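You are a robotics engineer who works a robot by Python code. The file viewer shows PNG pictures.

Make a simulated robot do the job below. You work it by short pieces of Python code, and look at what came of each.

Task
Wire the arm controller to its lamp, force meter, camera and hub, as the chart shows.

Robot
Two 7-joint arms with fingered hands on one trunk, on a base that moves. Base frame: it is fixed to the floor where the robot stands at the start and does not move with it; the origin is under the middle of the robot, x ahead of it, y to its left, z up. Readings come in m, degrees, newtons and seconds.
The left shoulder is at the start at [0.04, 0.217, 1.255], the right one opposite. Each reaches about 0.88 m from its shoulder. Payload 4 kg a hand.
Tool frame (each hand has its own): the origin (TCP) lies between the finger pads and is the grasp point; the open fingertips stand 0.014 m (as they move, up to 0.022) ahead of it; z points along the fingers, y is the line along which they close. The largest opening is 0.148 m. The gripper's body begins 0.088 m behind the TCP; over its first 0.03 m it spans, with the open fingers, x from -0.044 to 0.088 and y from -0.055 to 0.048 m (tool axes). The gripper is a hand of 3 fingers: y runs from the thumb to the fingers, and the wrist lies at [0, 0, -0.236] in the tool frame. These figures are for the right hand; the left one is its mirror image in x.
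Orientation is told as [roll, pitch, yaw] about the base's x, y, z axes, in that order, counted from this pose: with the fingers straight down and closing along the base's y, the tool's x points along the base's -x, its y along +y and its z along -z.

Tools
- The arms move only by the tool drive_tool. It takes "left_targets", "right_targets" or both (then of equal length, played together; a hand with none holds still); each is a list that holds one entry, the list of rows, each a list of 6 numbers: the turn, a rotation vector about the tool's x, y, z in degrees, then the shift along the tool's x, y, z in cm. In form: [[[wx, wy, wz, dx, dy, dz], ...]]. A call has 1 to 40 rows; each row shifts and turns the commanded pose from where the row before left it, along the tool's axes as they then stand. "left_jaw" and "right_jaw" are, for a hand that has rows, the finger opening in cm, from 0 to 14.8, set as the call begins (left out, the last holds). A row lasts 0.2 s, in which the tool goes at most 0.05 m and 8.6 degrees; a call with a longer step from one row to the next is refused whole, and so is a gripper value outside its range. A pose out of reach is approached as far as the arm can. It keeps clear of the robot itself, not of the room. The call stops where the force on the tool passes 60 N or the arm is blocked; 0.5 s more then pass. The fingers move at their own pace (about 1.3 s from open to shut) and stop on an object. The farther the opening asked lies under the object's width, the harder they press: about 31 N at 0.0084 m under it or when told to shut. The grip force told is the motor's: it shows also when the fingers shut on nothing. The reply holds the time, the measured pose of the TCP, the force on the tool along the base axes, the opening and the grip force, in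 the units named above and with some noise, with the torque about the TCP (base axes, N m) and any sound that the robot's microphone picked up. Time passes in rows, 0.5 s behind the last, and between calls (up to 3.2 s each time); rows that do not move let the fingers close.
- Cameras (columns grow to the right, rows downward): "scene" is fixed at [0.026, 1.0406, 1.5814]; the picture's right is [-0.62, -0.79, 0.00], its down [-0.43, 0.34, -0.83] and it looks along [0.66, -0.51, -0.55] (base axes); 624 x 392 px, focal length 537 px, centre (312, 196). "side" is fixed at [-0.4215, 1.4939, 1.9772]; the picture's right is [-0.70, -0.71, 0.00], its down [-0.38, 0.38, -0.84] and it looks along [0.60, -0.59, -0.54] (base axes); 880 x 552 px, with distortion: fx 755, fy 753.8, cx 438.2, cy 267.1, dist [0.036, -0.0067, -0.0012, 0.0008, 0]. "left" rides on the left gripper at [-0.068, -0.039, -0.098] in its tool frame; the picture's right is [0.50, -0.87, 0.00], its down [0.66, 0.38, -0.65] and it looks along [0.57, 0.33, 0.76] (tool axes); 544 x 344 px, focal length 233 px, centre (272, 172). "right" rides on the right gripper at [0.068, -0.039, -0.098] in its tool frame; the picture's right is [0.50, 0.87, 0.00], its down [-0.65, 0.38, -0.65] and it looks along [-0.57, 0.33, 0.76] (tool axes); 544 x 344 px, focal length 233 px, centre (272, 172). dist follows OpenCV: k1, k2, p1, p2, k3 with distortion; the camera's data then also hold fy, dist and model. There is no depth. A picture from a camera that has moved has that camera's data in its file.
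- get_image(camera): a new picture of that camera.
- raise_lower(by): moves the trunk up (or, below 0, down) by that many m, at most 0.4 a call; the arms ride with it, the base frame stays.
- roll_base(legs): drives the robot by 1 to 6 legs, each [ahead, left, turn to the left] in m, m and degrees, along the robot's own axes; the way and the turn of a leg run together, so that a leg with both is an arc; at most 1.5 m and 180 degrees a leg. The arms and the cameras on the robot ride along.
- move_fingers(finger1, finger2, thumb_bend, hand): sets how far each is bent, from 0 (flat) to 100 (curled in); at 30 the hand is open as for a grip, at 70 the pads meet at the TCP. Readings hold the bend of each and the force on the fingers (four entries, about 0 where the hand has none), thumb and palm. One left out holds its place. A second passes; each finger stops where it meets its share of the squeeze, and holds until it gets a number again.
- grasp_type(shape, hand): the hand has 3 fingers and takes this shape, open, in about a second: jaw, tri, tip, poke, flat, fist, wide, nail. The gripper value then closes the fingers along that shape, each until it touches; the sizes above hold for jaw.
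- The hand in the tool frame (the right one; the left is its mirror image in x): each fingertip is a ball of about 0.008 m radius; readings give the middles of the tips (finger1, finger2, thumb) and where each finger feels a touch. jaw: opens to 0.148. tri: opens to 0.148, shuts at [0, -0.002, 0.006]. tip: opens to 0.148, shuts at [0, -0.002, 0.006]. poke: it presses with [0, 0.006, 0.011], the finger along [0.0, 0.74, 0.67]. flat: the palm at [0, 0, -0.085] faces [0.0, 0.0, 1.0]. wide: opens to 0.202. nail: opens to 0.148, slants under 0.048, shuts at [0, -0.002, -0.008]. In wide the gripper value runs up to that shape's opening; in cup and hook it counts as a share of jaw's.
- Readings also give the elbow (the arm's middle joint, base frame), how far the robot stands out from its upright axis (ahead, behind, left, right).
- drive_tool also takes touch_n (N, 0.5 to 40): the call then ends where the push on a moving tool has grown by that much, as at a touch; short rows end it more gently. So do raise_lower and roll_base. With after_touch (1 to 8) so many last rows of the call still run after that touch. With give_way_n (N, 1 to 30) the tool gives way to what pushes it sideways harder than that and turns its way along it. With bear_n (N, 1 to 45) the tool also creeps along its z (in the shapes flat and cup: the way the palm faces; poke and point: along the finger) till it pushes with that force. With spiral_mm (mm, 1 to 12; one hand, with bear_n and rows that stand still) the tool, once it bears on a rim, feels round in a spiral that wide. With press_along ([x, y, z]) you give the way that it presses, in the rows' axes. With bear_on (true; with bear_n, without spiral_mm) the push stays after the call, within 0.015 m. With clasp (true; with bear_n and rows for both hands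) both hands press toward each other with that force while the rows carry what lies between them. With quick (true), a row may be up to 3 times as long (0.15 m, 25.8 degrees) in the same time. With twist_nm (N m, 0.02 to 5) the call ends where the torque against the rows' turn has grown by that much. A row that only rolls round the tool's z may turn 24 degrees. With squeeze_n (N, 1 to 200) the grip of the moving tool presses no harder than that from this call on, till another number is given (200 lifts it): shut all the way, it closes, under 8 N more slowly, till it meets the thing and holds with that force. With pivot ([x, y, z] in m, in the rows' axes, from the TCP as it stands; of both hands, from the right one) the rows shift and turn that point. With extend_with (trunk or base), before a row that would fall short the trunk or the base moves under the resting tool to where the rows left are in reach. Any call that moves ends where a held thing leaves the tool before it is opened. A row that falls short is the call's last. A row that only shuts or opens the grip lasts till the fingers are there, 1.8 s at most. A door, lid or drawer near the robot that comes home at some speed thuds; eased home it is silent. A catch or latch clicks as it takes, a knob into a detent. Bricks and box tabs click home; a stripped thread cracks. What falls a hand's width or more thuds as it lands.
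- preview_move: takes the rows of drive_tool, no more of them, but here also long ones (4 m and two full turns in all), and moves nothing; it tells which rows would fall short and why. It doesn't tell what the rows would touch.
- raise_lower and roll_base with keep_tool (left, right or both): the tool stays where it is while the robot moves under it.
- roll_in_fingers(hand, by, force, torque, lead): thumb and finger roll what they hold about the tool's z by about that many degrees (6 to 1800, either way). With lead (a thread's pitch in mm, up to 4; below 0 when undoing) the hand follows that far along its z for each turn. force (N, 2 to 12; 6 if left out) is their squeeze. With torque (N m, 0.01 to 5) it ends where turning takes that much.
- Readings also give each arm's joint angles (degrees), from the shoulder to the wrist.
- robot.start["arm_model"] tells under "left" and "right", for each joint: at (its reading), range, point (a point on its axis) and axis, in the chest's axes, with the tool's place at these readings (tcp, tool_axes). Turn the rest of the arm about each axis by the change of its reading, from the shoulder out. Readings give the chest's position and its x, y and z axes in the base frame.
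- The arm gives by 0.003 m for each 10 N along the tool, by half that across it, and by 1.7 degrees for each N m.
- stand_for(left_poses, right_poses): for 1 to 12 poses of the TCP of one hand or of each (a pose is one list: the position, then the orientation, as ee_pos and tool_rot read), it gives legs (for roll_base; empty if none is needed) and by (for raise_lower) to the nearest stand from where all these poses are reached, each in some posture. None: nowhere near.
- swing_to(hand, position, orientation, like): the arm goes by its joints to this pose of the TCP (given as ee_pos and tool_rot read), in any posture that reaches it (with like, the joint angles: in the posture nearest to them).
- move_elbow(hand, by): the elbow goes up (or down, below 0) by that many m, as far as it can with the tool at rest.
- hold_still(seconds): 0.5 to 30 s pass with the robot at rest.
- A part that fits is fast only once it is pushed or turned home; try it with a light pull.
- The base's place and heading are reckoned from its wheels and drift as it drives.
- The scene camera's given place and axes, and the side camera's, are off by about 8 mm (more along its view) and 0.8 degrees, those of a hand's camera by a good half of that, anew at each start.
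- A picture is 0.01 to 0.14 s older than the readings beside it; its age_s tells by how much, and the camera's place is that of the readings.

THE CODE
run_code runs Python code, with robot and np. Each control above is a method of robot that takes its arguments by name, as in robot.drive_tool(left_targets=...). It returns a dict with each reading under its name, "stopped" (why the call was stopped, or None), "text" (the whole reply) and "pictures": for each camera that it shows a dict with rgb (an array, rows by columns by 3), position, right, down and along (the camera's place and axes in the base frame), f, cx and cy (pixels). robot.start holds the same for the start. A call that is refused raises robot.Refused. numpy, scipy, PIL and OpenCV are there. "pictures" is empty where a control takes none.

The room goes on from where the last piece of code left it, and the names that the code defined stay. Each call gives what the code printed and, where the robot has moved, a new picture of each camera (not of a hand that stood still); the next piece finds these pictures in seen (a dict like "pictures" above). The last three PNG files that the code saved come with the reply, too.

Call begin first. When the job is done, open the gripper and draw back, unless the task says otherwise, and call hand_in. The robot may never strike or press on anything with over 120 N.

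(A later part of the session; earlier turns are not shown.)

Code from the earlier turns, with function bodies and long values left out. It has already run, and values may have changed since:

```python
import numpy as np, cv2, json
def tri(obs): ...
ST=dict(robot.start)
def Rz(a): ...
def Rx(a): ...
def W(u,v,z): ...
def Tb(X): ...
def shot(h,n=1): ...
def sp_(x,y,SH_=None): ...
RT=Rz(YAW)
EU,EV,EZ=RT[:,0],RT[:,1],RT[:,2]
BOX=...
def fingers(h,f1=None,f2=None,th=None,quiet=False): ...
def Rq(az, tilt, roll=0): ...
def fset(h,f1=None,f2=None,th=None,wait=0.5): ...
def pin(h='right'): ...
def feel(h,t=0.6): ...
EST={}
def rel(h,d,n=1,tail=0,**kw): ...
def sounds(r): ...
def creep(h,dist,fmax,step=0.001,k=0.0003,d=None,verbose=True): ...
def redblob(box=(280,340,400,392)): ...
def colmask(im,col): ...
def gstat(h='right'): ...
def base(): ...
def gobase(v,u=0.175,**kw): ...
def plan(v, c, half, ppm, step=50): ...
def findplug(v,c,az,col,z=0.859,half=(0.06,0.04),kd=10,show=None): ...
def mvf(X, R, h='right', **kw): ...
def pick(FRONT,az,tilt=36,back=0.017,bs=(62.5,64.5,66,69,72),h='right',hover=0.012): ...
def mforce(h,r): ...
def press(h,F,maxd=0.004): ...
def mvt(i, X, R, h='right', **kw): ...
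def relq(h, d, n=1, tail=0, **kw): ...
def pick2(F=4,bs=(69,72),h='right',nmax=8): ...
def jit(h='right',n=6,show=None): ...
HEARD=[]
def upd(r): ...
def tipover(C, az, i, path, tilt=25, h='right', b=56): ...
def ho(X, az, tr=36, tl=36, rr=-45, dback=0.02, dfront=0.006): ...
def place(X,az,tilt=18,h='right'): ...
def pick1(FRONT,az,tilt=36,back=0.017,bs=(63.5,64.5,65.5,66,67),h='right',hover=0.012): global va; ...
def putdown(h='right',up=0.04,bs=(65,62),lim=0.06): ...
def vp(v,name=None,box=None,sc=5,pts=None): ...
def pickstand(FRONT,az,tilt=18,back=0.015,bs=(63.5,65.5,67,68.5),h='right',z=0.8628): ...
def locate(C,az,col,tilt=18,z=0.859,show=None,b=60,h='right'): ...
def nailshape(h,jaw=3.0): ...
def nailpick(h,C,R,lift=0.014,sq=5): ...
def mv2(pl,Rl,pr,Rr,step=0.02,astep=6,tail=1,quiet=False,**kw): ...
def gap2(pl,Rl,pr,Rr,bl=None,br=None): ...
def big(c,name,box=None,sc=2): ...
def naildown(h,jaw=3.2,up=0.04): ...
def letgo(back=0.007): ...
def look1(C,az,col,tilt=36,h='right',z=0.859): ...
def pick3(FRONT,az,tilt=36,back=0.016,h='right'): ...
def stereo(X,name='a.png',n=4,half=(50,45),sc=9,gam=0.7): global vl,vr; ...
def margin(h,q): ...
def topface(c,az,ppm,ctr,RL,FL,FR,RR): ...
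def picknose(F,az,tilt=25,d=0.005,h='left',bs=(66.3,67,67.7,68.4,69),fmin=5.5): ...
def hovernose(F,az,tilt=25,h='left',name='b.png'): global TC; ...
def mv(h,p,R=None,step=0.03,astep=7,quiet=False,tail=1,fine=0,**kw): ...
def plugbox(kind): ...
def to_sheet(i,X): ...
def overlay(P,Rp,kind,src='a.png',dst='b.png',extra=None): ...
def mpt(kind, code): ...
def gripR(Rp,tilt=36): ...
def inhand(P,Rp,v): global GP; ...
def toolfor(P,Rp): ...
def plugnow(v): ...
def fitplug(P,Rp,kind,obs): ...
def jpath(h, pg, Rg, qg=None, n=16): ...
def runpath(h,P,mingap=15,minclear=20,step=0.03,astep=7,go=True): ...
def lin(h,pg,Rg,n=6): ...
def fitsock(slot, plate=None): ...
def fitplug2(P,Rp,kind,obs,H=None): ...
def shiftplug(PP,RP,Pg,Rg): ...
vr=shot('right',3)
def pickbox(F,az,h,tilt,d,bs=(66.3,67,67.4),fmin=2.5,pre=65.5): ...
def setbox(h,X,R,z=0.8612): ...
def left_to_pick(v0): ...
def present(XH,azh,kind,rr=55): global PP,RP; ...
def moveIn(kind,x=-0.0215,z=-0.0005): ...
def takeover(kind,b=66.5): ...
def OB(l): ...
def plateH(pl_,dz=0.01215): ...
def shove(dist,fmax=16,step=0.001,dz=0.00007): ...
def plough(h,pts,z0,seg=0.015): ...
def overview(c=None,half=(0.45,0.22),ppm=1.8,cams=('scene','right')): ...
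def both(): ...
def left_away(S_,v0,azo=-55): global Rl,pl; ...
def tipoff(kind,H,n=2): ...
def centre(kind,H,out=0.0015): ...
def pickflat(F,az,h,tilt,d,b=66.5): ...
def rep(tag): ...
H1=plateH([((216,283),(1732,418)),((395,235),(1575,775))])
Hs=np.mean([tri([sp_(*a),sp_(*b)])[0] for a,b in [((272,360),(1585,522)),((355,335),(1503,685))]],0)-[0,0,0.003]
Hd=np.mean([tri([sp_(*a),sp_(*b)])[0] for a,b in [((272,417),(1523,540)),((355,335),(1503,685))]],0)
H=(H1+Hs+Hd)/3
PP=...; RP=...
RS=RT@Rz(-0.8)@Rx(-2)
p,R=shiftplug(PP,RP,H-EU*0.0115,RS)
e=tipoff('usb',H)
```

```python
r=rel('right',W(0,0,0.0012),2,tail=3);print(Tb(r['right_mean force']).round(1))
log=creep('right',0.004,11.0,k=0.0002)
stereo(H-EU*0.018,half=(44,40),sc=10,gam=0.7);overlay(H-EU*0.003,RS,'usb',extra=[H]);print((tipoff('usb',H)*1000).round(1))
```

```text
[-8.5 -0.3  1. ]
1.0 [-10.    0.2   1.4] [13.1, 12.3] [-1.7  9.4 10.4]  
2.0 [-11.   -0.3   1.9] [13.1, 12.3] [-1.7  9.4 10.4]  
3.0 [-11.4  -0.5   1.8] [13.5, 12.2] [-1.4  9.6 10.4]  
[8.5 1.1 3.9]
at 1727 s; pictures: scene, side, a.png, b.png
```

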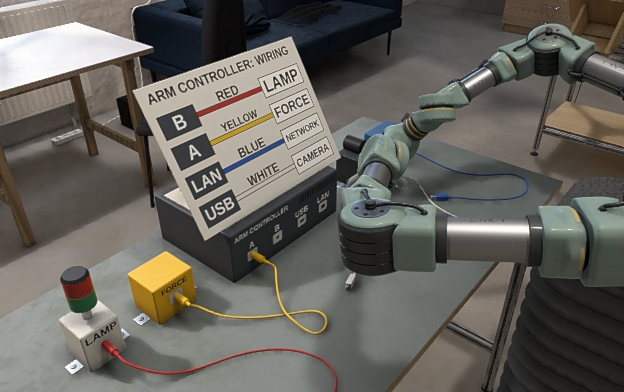

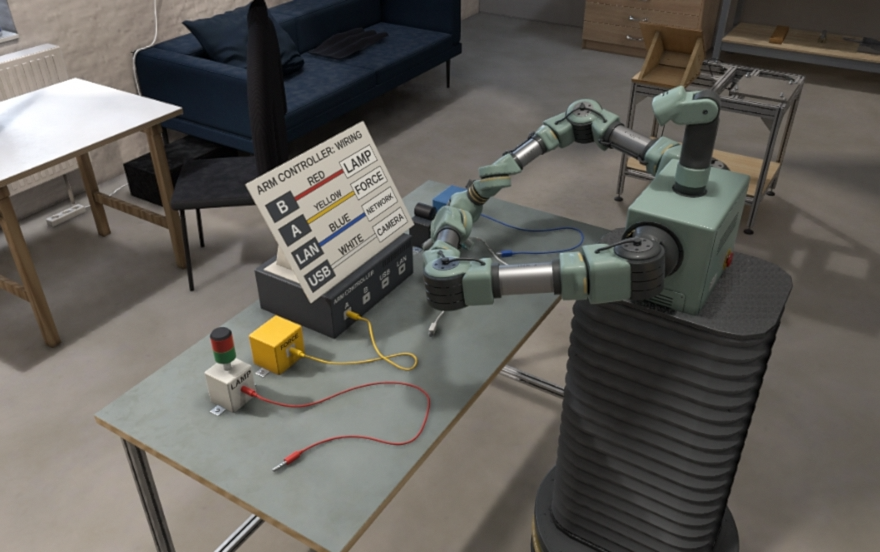

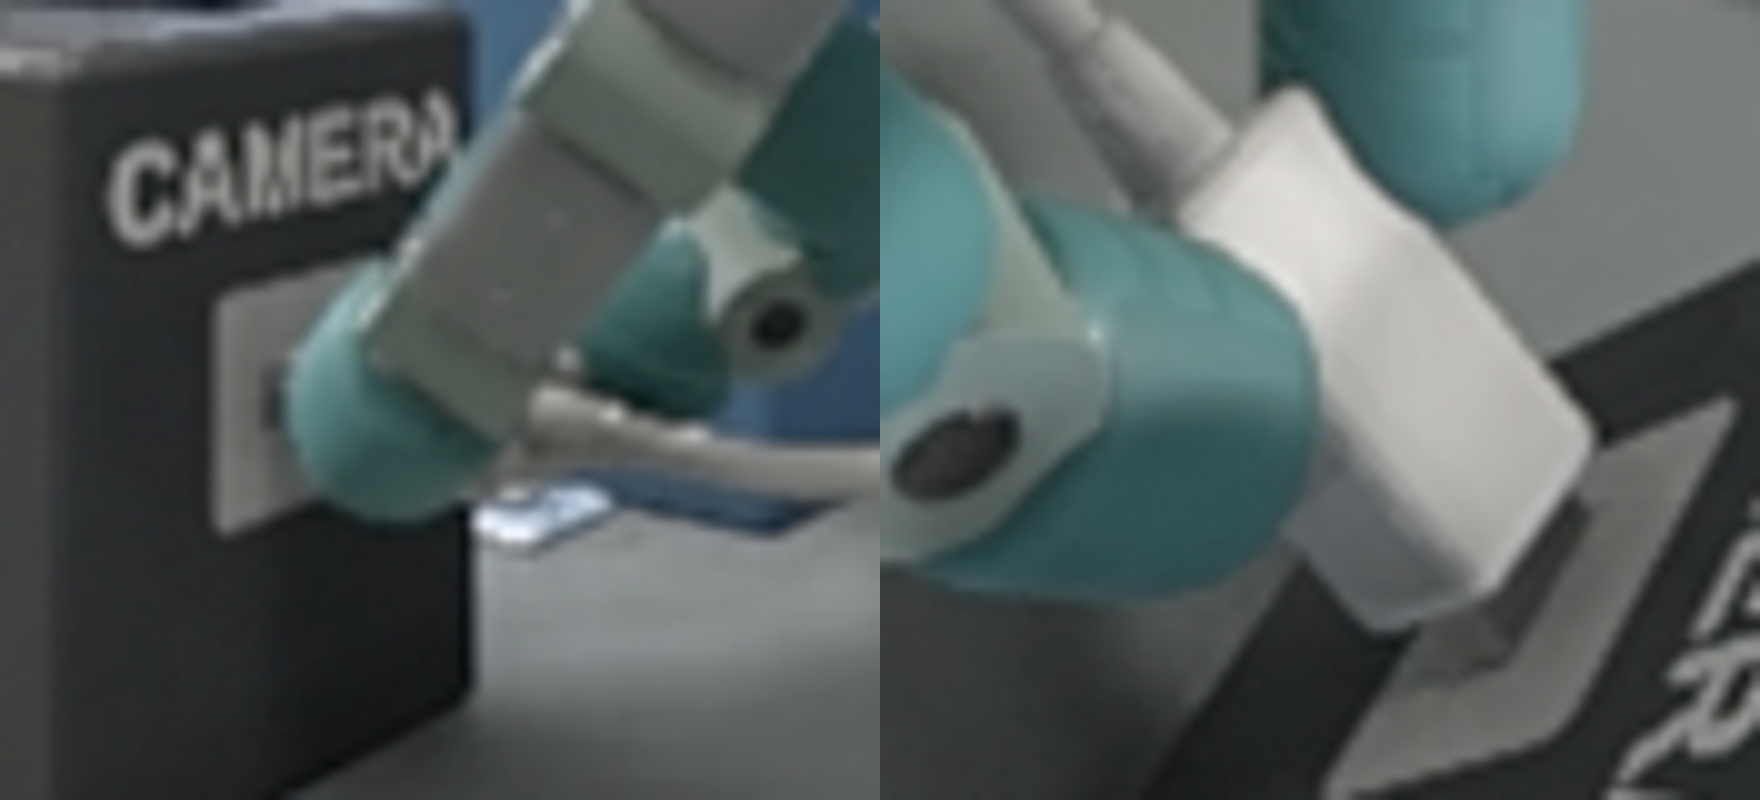

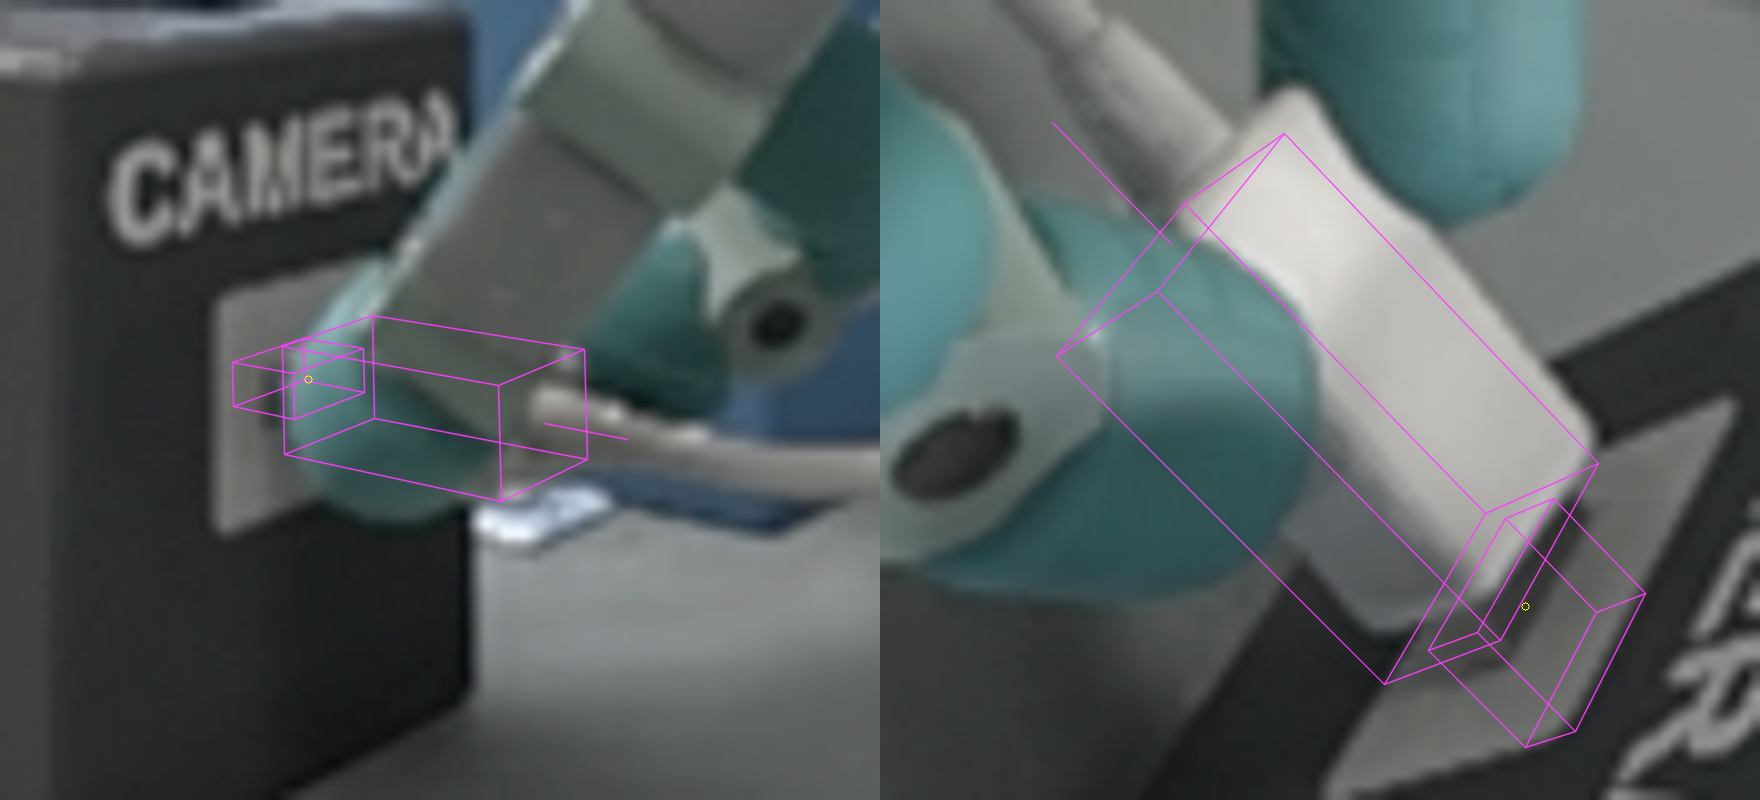

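```python
P1,R1=fitplug2(H-EU*0.004,RS,'usb',OB([('e',(608,425)),('f-+',(1488,592)),('f--',(1378,637)),('f++',(1598,438)),('r++',(1298,82)),('r-+',(1178,218)),('e',(1075,45))]),H)
for i in range(12):
    r=rel('right',W(-0.0012,0,-0.0004 if i<7 else 0),1,tail=3);f=Tb(r['right_mean force']);print(i,f.round(1),ST['right_finger forces'][:2],(np.array(ST['right_fingertips'][:2]).mean(0)*1000).round(1),r['stopped'])
    if f[0]>-0.9: break
stereo(H-EU*0.018,half=(44,40),sc=10,gam=0.7);overlay(H-EU*0.004,RS,'usb',extra=[H]);print((tipoff('usb',H)*1000).round(1))
```

```text
epi mm 1.9 scale 1.018 res px [ 0.  -0.   0.4 -0.1 -0.3 -0.  -0.2 -0.2  0.6  0.2 -0.4 -0.1 -0.1  0.2]
plug roll,pitch,yaw [-3.3  1.  -5. ] tip-slot mm [4.3 0.5 0.9]
0 [-10.5  -0.1   2.1] [13.0, 12.4] [-1.7  8.7 10.5] None
1 [-8.7  0.3  1.7] [12.4, 11.9] [-1.7  8.7 10.5] None
2 [-6.5 -0.2  0.9] [11.6, 11.2] [-1.7  8.7 10.5] None
3 [-6.3 -0.5  1.6] [11.5, 10.9] [-2.   7.8 10.1] None
4 [-3.6  0.1  0.7] [11.0, 10.7] [-2.   8.2 10.3] None
5 [-3.  -0.   0.2] [10.9, 10.7] [-2.   8.2 10.3] None
6 [-1.1  0.3  0.2] [10.1, 10.8] [-2.3  7.   9.8] None
7 [ 0.4  0.5 -0.2] [10.0, 10.8] [-1.8  6.   9.3] None
[6.2 0.8 0.7]
at 1734 s; pictures: scene, right, side, a.png, b.png
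```

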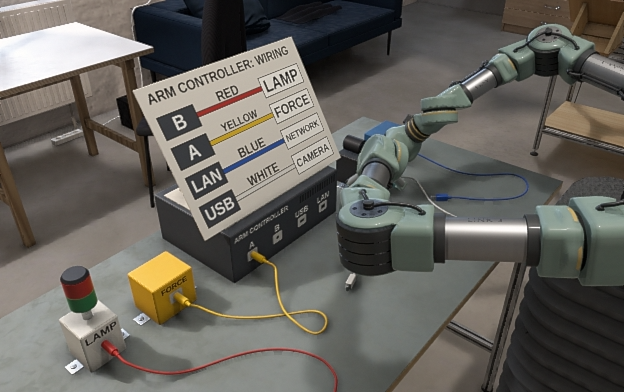

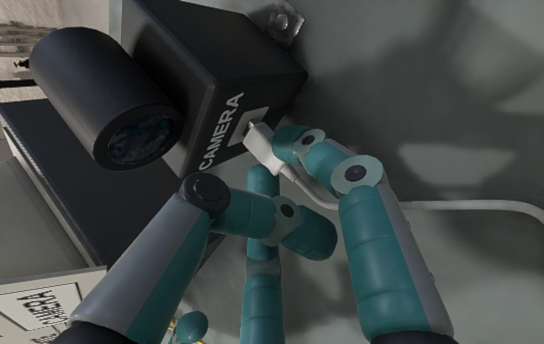

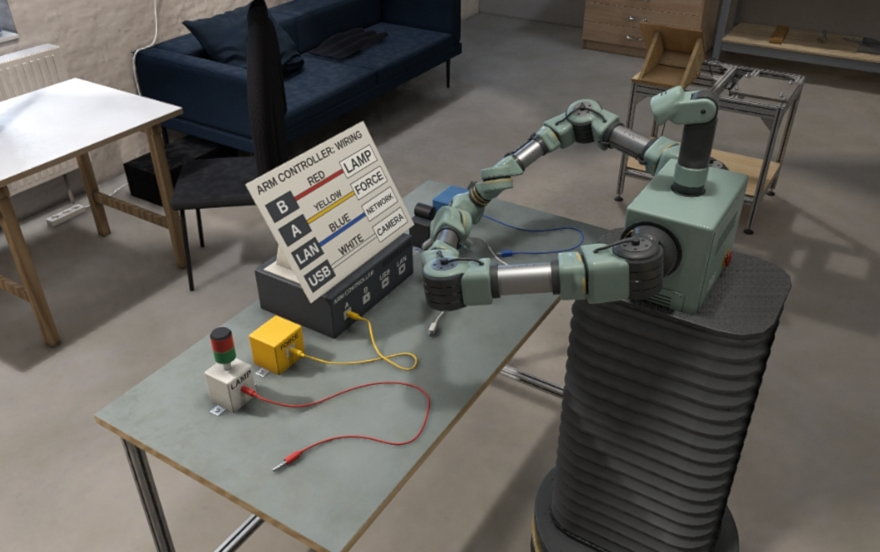

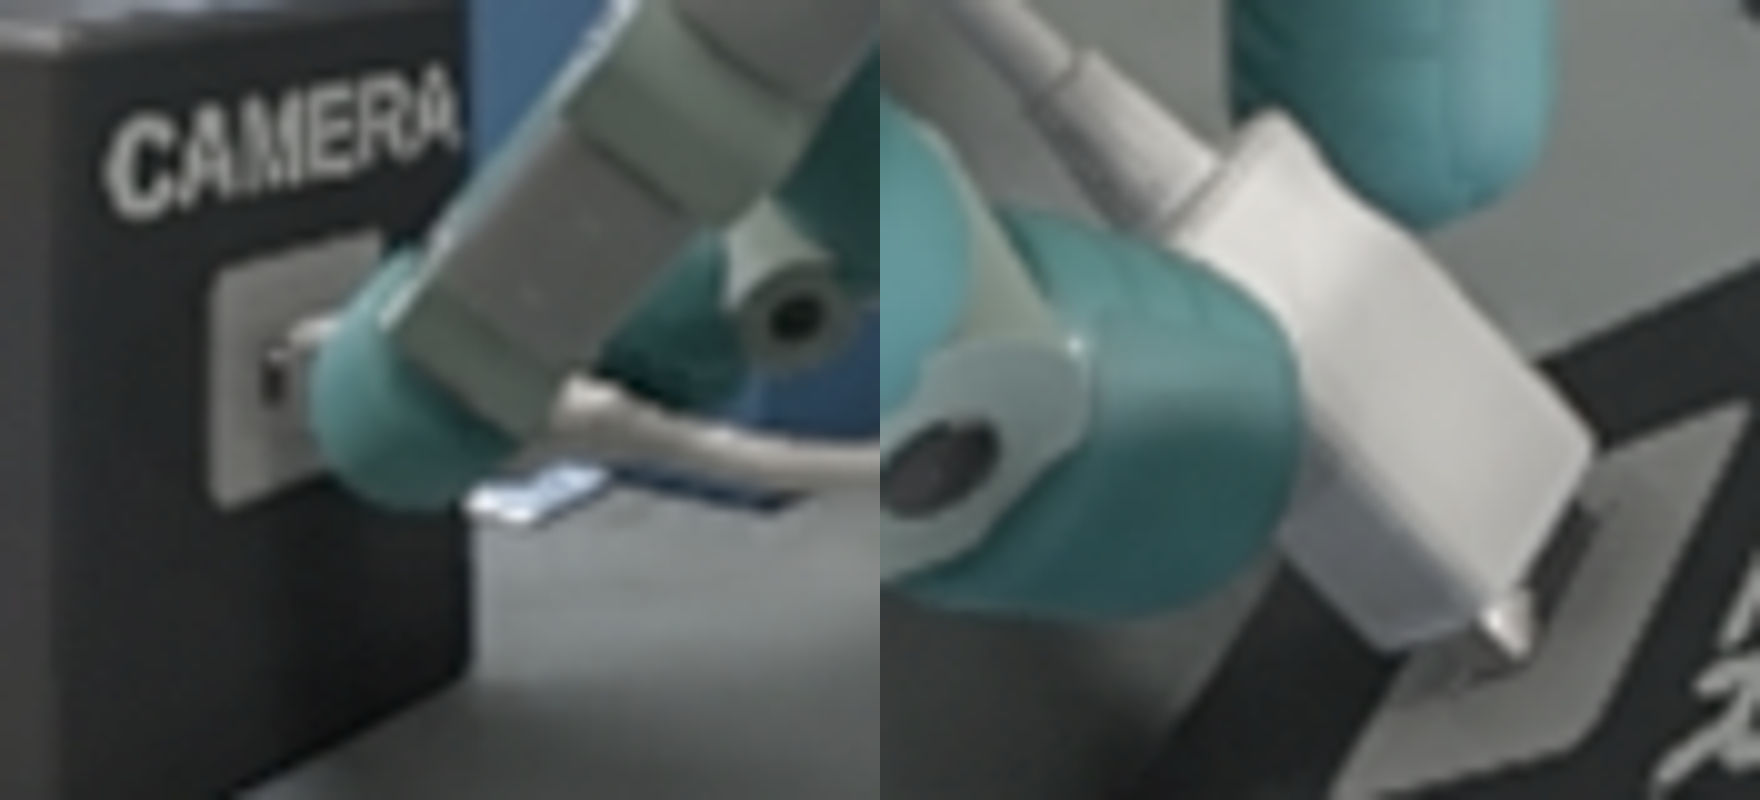

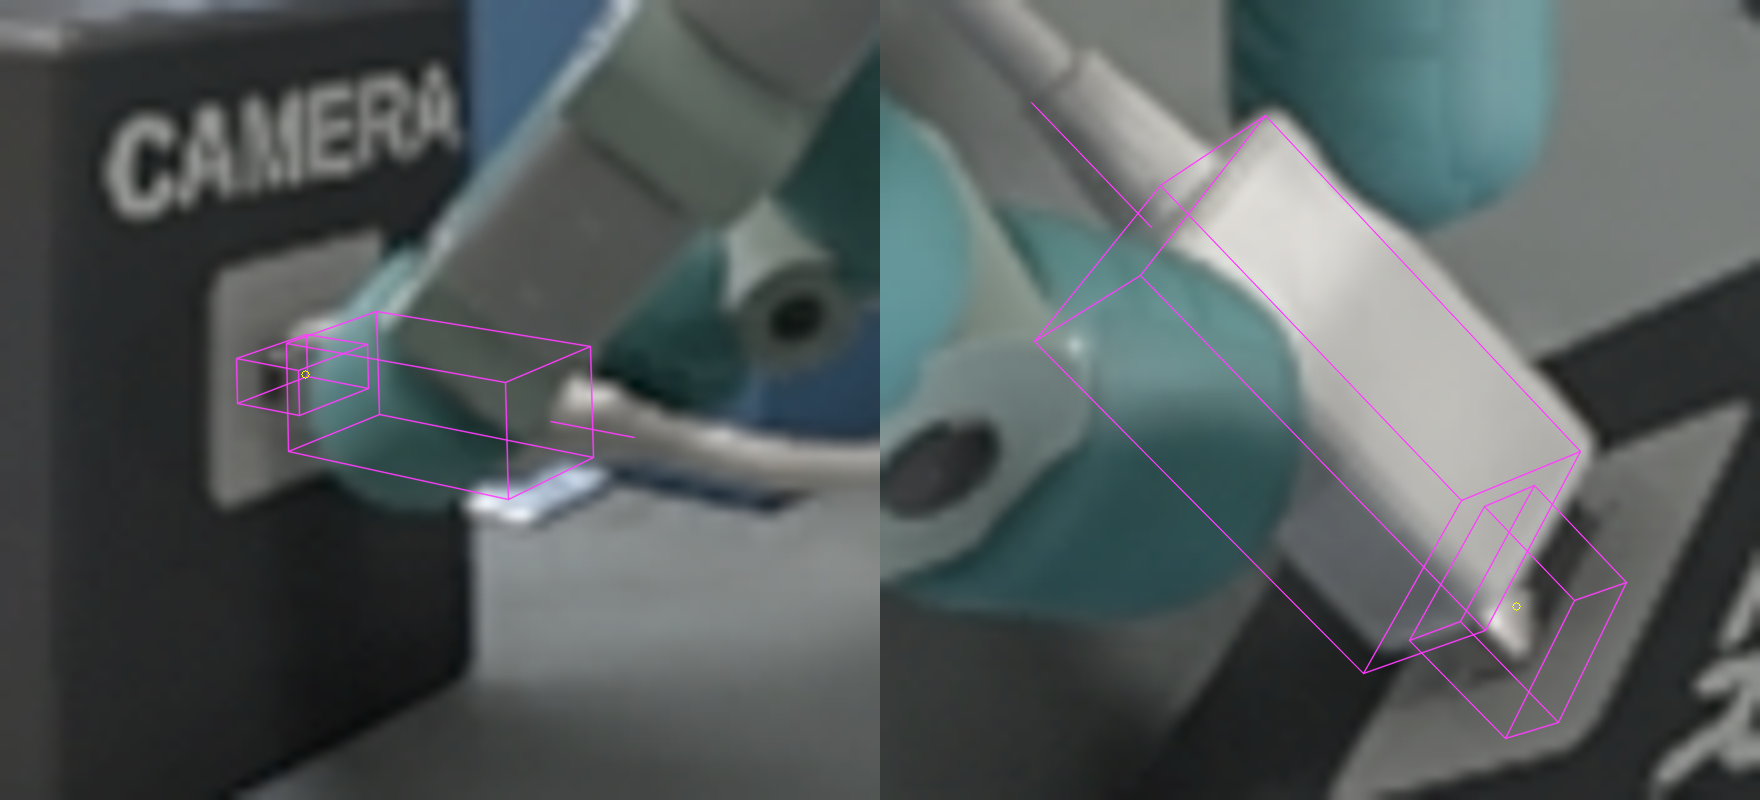

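```python
for i in range(2):
    r=rel('right',W(-0.0008,0,0),1,tail=3);f=Tb(r['right_mean force']);print(f.round(1))
    if f[0]>1.4: break
r=rel('right',W(0.0008*(i+1)+0.0008,0,0),2,tail=3);print(Tb(r['right_mean force']).round(1),feel('right').round(1));gstat()
```

```text
[2.4 0.1 0.5]
[ 1.3 -0.1 -0.4] [ 1.   0.1 -0.5]
  ff [10.5, 10.6] tips [[10.4, 5.7, 8.5], [-14.6, 6.8, 9.4]] contact dz mm [ 0.3 -0. ]
at 1737 s; pictures: scene, side
```

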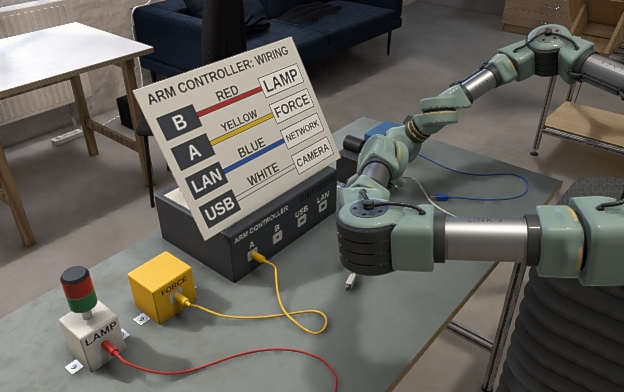

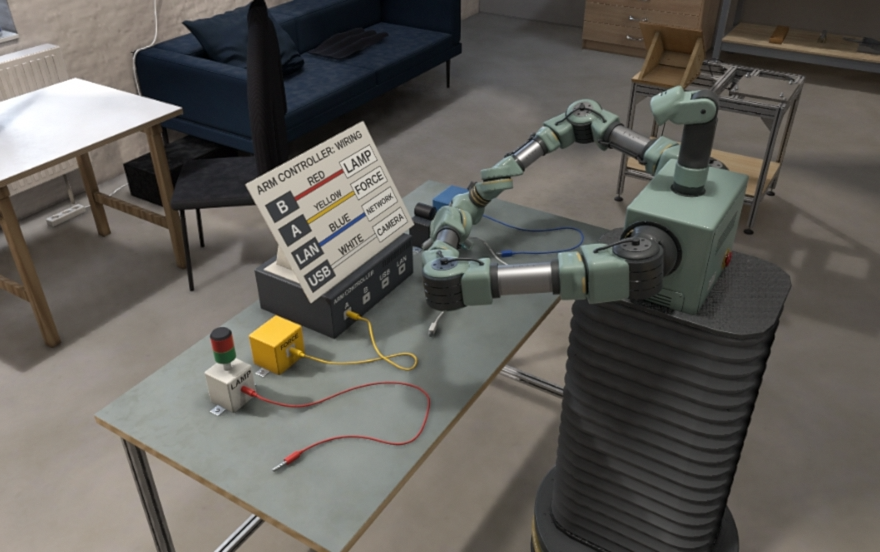

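```python
r=rel('right',W(0.003,0,-0.0005),3,tail=3);print(Tb(r['right_mean force']).round(1))
fingers('right',61,61,quiet=True);gstat();feel('right',0.8)
va=shot('right',2)
R=Rq(-0.8,36,-1);G=H-EU*0.046-np.array([0,0,0.002])
r=mvf(G,R,'right',step=0.003,astep=1,tail=2,touch_n=2);gstat()
stereo(H-EU*0.022,half=(44,40),sc=10,gam=0.7);overlay(H-EU*0.004,RS,'usb',extra=[H,pin('right')[0]])
```

```text
[-4.9  0.5  1.1]
  ff [0.1, 0.1] tips [[21.4, 12.1, 7.2], [-20.4, 12.0, 7.5]] 
right t 1742.1 uvz [ 0.8717 -0.012   0.9033] F [0.  0.5 0.1] err mm [ 0.6 -0.  -0.4] deg [0.1 0.2 0. ] stop None
  ff [0.0, 0.1] tips [[21.4, 12.1, 7.2], [-21.3, 12.1, 6.2]]
at 1742 s; pictures: scene, right, side, a.png, b.png
```

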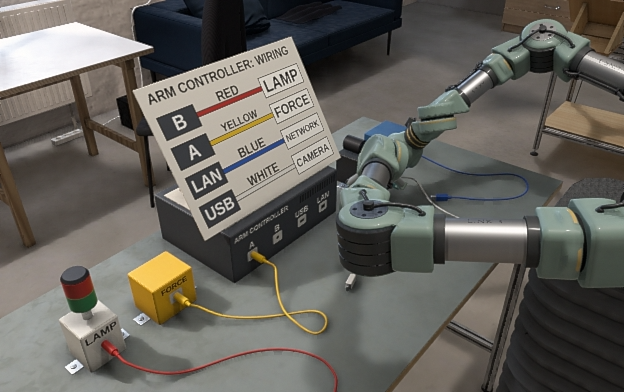

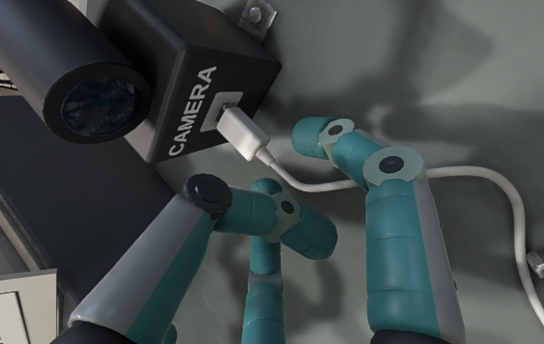

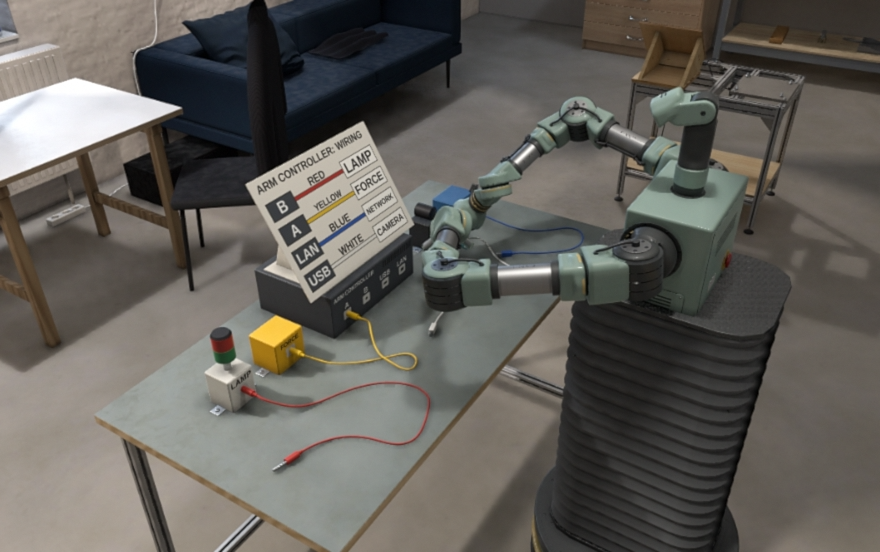

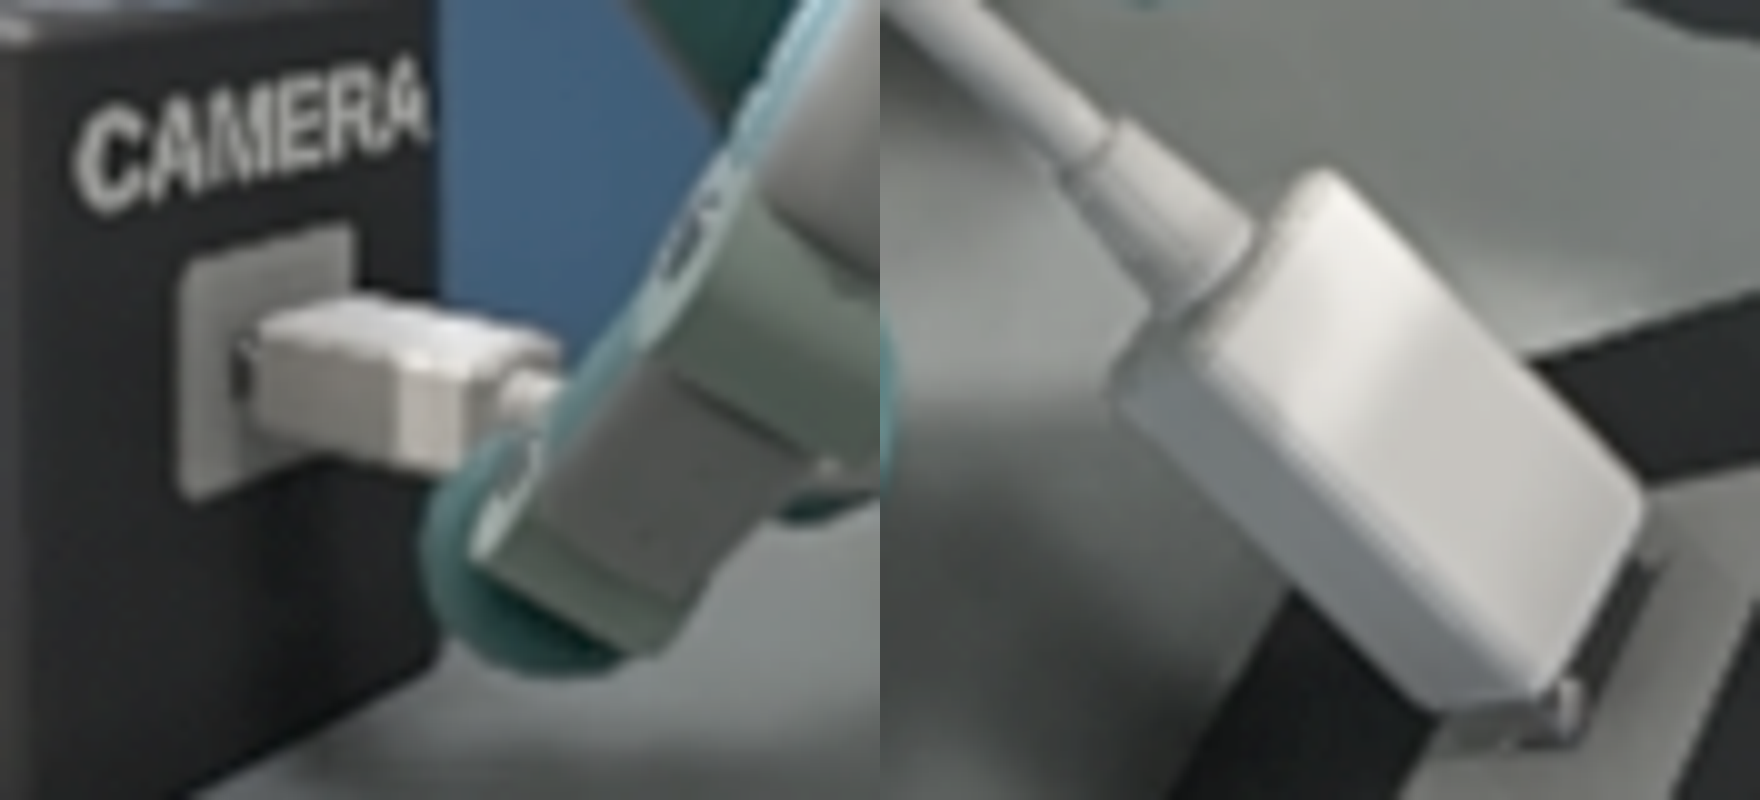

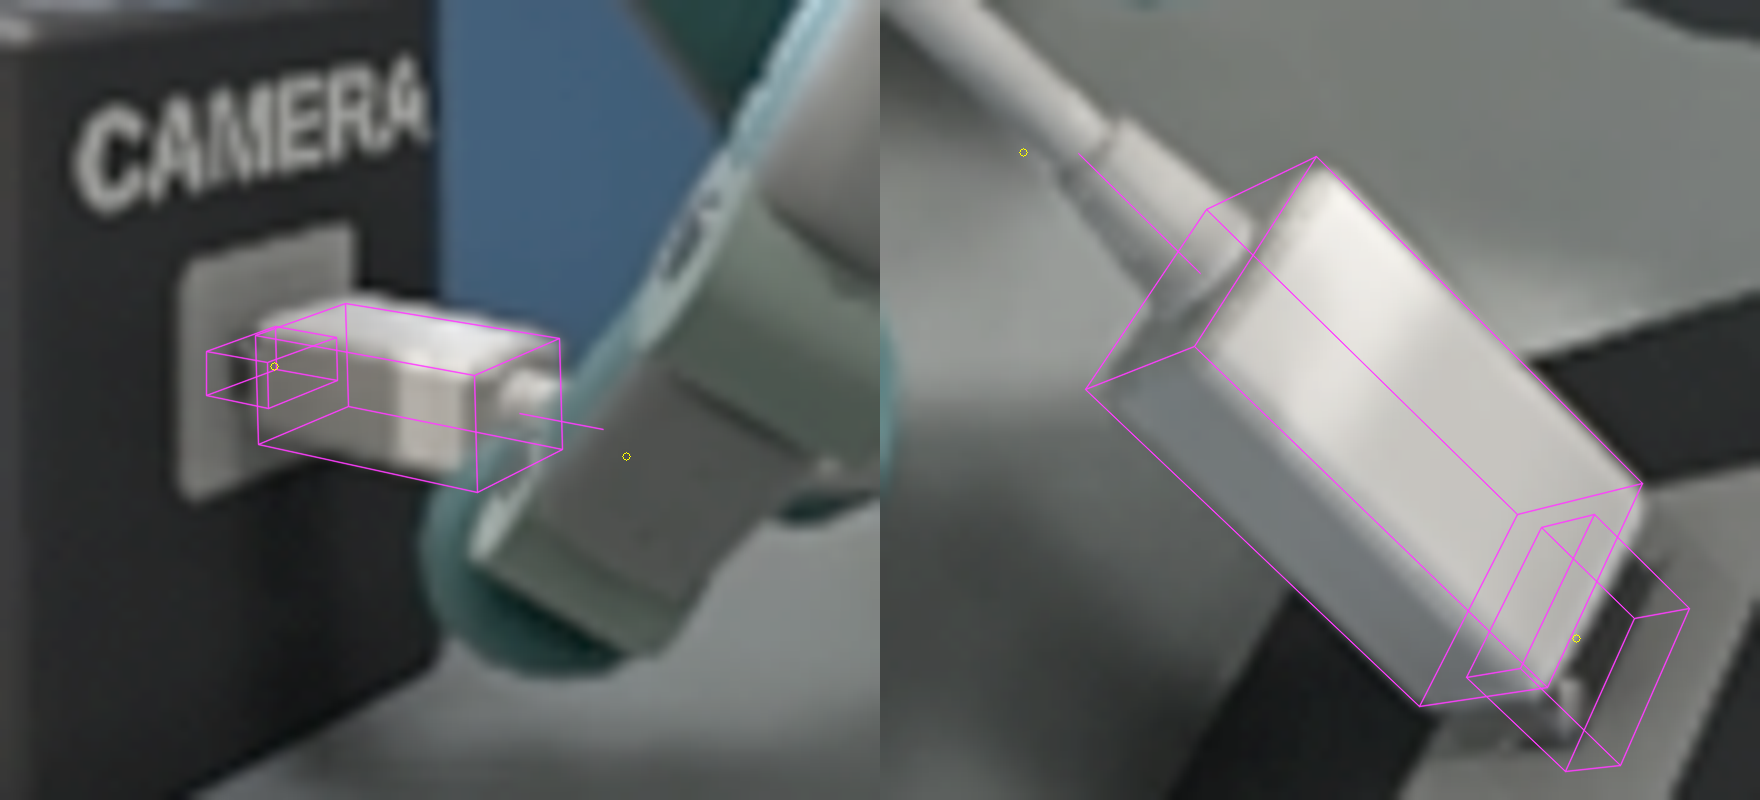

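```python
rel('right',W(0.002,0,0.0003),2,tail=2);print(Tb(pin('right')[0]-H))
for b in (67,70,75):
    fingers('right',b,b,quiet=True);print(b,ST['right_bend'],end='');gstat()
print(feel('right').round(1))
r=rel('right',W(0.023,0,0.0012),16,touch_n=18);print(r['stopped'],sounds(r),Tb(r['right_ft_force']).round(1),Tb(pin('right')[0]-H));gstat()
print(feel('right').round(1));gstat()
stereo(H-EU*0.022,half=(44,40),sc=10,gam=0.7,n=2);overlay(H,RS,'usb',extra=[H,pin('right')[0]]);print(HEARD)
```

```text
[-0.0429 -0.0012 -0.0037]
67 [67.0, 67.0, 100.0]  ff [0.0, 0.2] tips [[11.9, 6.9, 6.3], [-11.8, 6.6, 6.2]] 
70 [69.0, 69.0, 100.0]  ff [6.0, 6.2] tips [[8.4, 2.8, 6.7], [-8.4, 2.8, 7.4]] contact dz mm [-1.5 -0.5]
75 [70.0, 70.0, 100.0]  ff [6.3, 6.3] tips [[7.8, 2.1, 4.8], [-8.8, 2.5, 5.3]] contact dz mm [-1.2 -0.6]
[-2.6 -0.  -0.1]
** heard: snap
stopped in row 16 (right hand): the force on the tool changed by as much as was asked; the commanded pose now lies on the row's line, as far along as the tool got ['heard: snap'] [-11.1  -1.4   0.1] [-0.0354 -0.0004 -0.0041]
  ff [10.3, 8.4] tips [[7.4, 6.4, 6.1], [-10.1, 5.9, 4.8]] contact dz mm [-2.5 -4. ]
[-9.7 -1.4  0.1]
  ff [10.5, 8.2] tips [[8.0, 6.2, 6.1], [-10.1, 5.9, 4.8]] contact dz mm [-2.3 -3.3]
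[(956.5, 'heard: snap'), (1079.8, 'heard: snap'), (1454.4, 'heard: snap'), (1750.2, 'heard: snap')]
at 1751 s; pictures: scene, right, side, a.png, b.png
```

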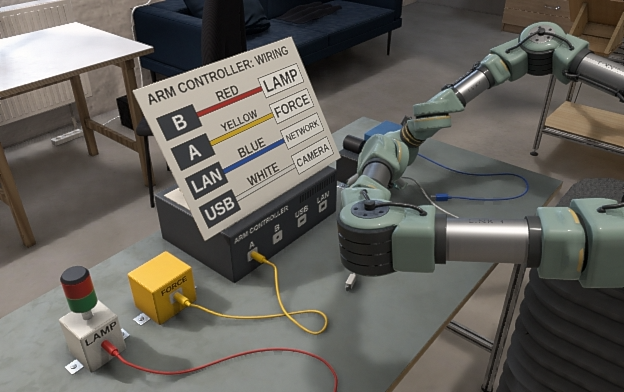

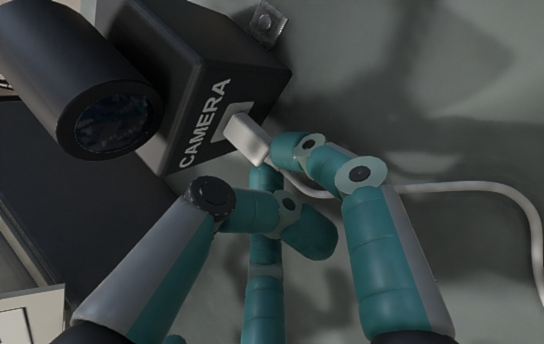

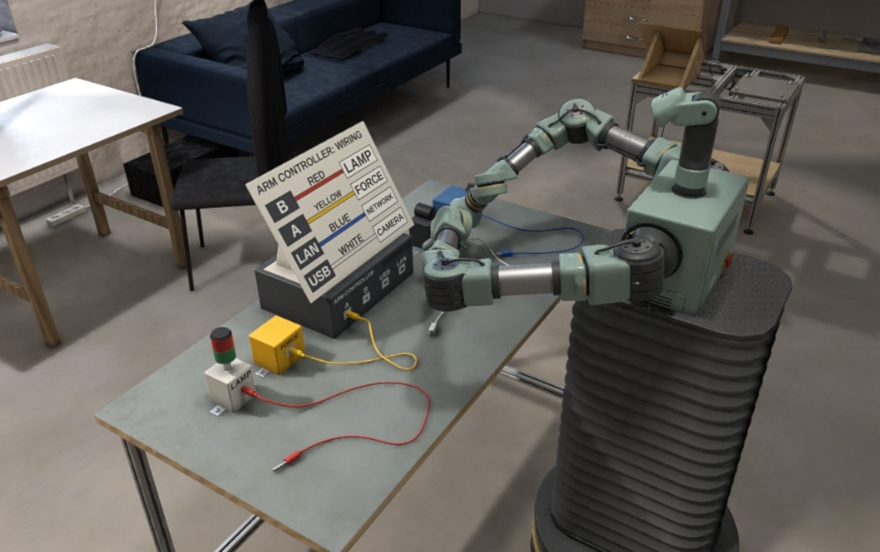

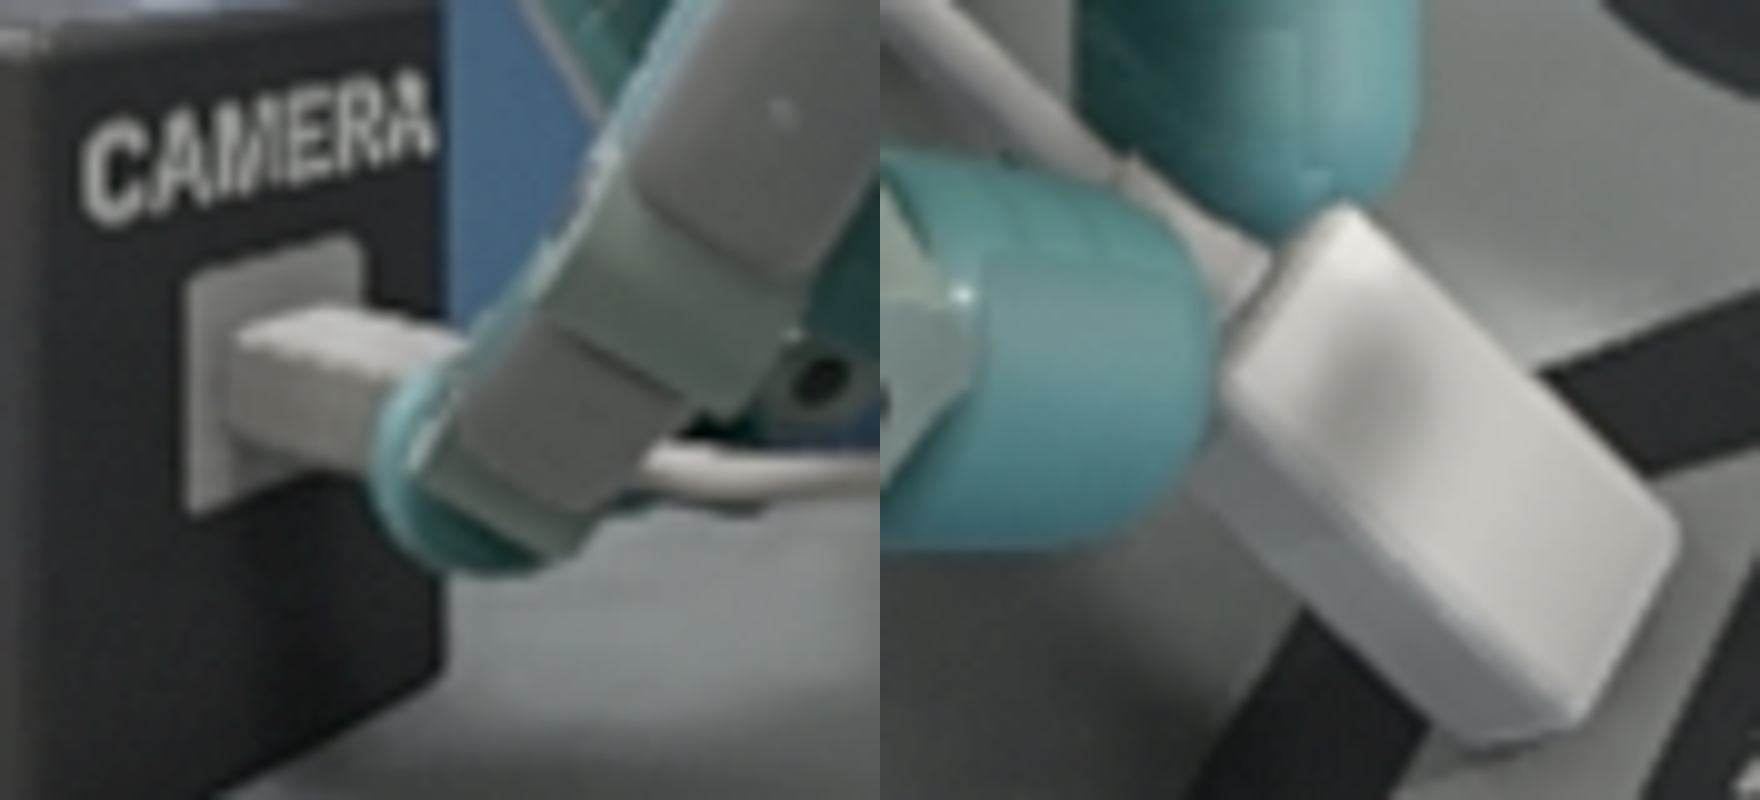

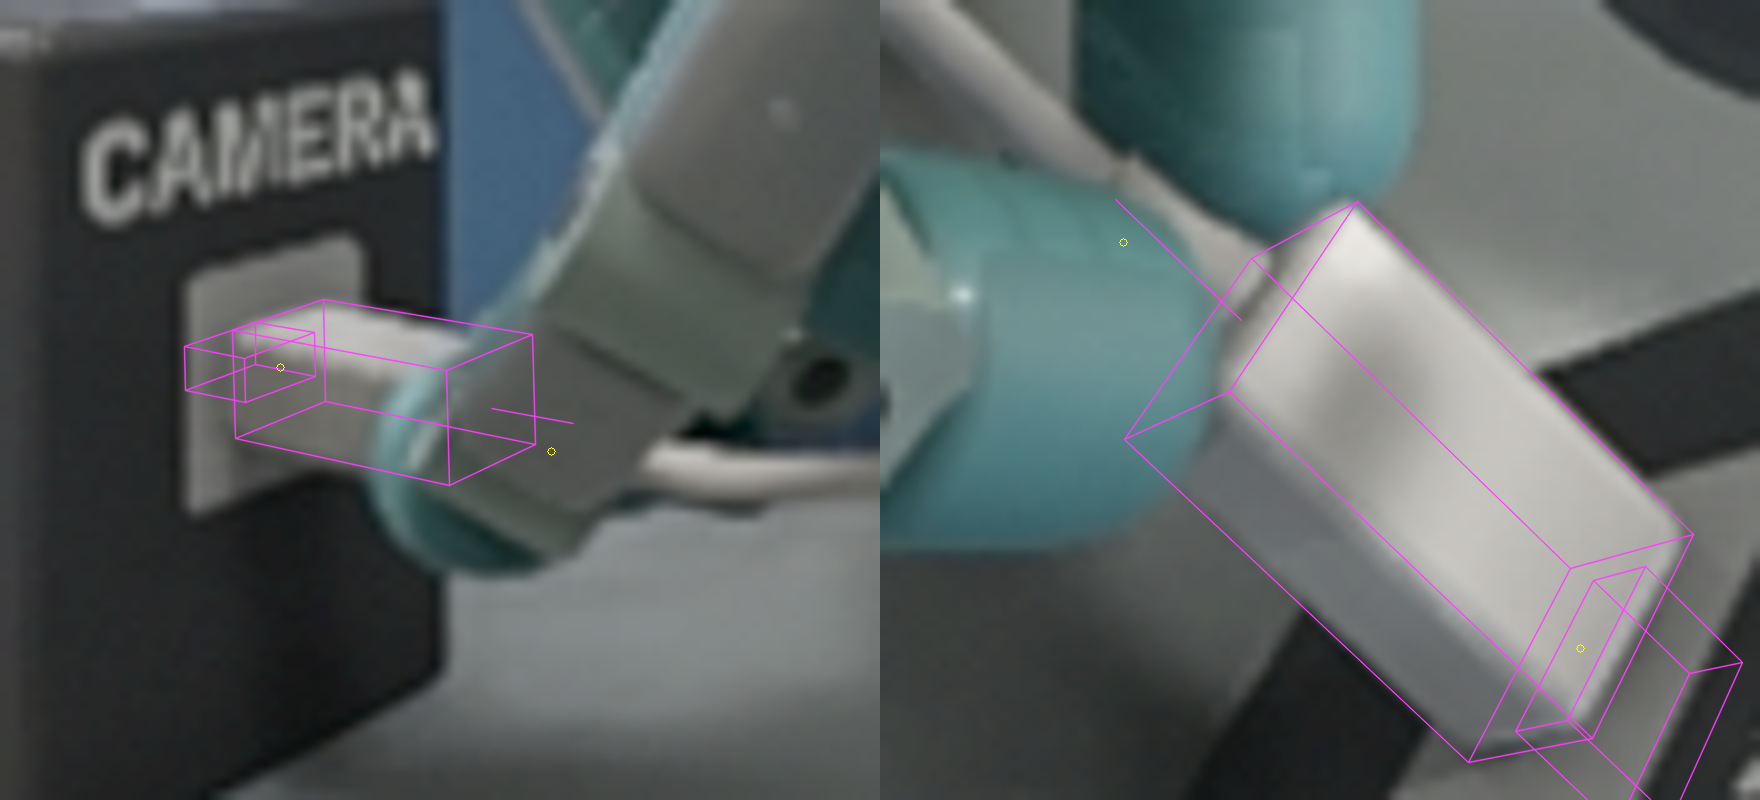

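```python
letgo(0.006)
HC=H.copy();BOX['plugC']=[(0.87,0.92),(-0.025,0.002),(0.85,0.906)]
stereo(H-EU*0.022,half=(44,40),sc=10,gam=0.7,n=2,name='b.png')
ok=runpath('left',lin('left',W(0.70,0.34,1.03),EST['left'][1]))
ok=runpath('right',lin('right',W(0.70,0.10-0.19,1.0),Rq(45,30,20)))
fset('left',None,None,45,1.0);fset('left',60,60,None,2.0);fset('left',None,None,100,2.5)
R=Rq(-80,25)
ok=runpath('left',jpath('left',W(0.70,0.36,1.0),R,[100,55,-110,95,-86,70,-65],n=24),mingap=25)
overview()
```

```text
[-2.5 -0.8 -0.1]  ff [7.0, 6.5] tips [[8.2, 3.8, 5.2], [-10.7, 3.1, 5.3]] contact dz mm [-2.9 -2.1]
  ff [0.1, 0.0] tips [[22.0, 11.1, 5.6], [-22.1, 12.7, 4.7]] 
gap 60 clear ('ctrl/th', 45.6) 12 rows; every row is in reach
at [0.7009 0.3395 1.0302] err [ 0.9 -0.5  0.2] [87.9, 78.9, -88.2, 120.8, -86.2, 43.5, 88.9]
gap 304 clear ('plugC/f1', 65.7) 12 rows; every row is in reach
at [ 0.7005 -0.0911  0.9998] err [ 0.5 -1.1 -0.2] [110.6, 56.0, -114.9, 110.1, -77.0, 55.1, -13.8]
left bend [45.0, 100.0, 40.0] ff [0.0, 0.1, 0.0, 0.0, 0.0, 0.0] gf 0.0 tips [[-46.2, 26.9, 5.8], [-17.5, -9.9, -46.0], [-0.7, -41.9, -0.3]] F [-0.1 -0.  -0. ]
left bend [60.0, 60.0, 45.0] ff [0.0, 0.1, 0.0, 0.0, 0.0, 0.1] gf 0.0 tips [[-22.7, 13.3, 6.4], [23.2, 13.1, 6.3], [0.2, -54.2, 6.2]] F [ 0.1 -0.2  0.2]
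left bend [60.0, 60.0, 100.0] ff [0.0, 0.1, 0.1, 0.1, 0.1, 0.0] gf 0.1 tips [[-22.7, 13.3, 6.4], [23.2, 13.1, 6.3], [0.6, 29.1, -38.4]] F [ 0.1 -0.   0.2]
goal joints [ 109.   62. -109.  103.  -87.   79.  -66.] 0.0
gap 386 clear ('table/f1', 130.0) 24 rows; every row is in reach
at [0.6988 0.36   0.9989] err [-1.2 -0.  -1.1] [97.7, 63.4, -94.0, 104.4, -95.3, 85.9, -65.4]
at 1776 s; pictures: scene, right, left, side, b.png, a.png
```

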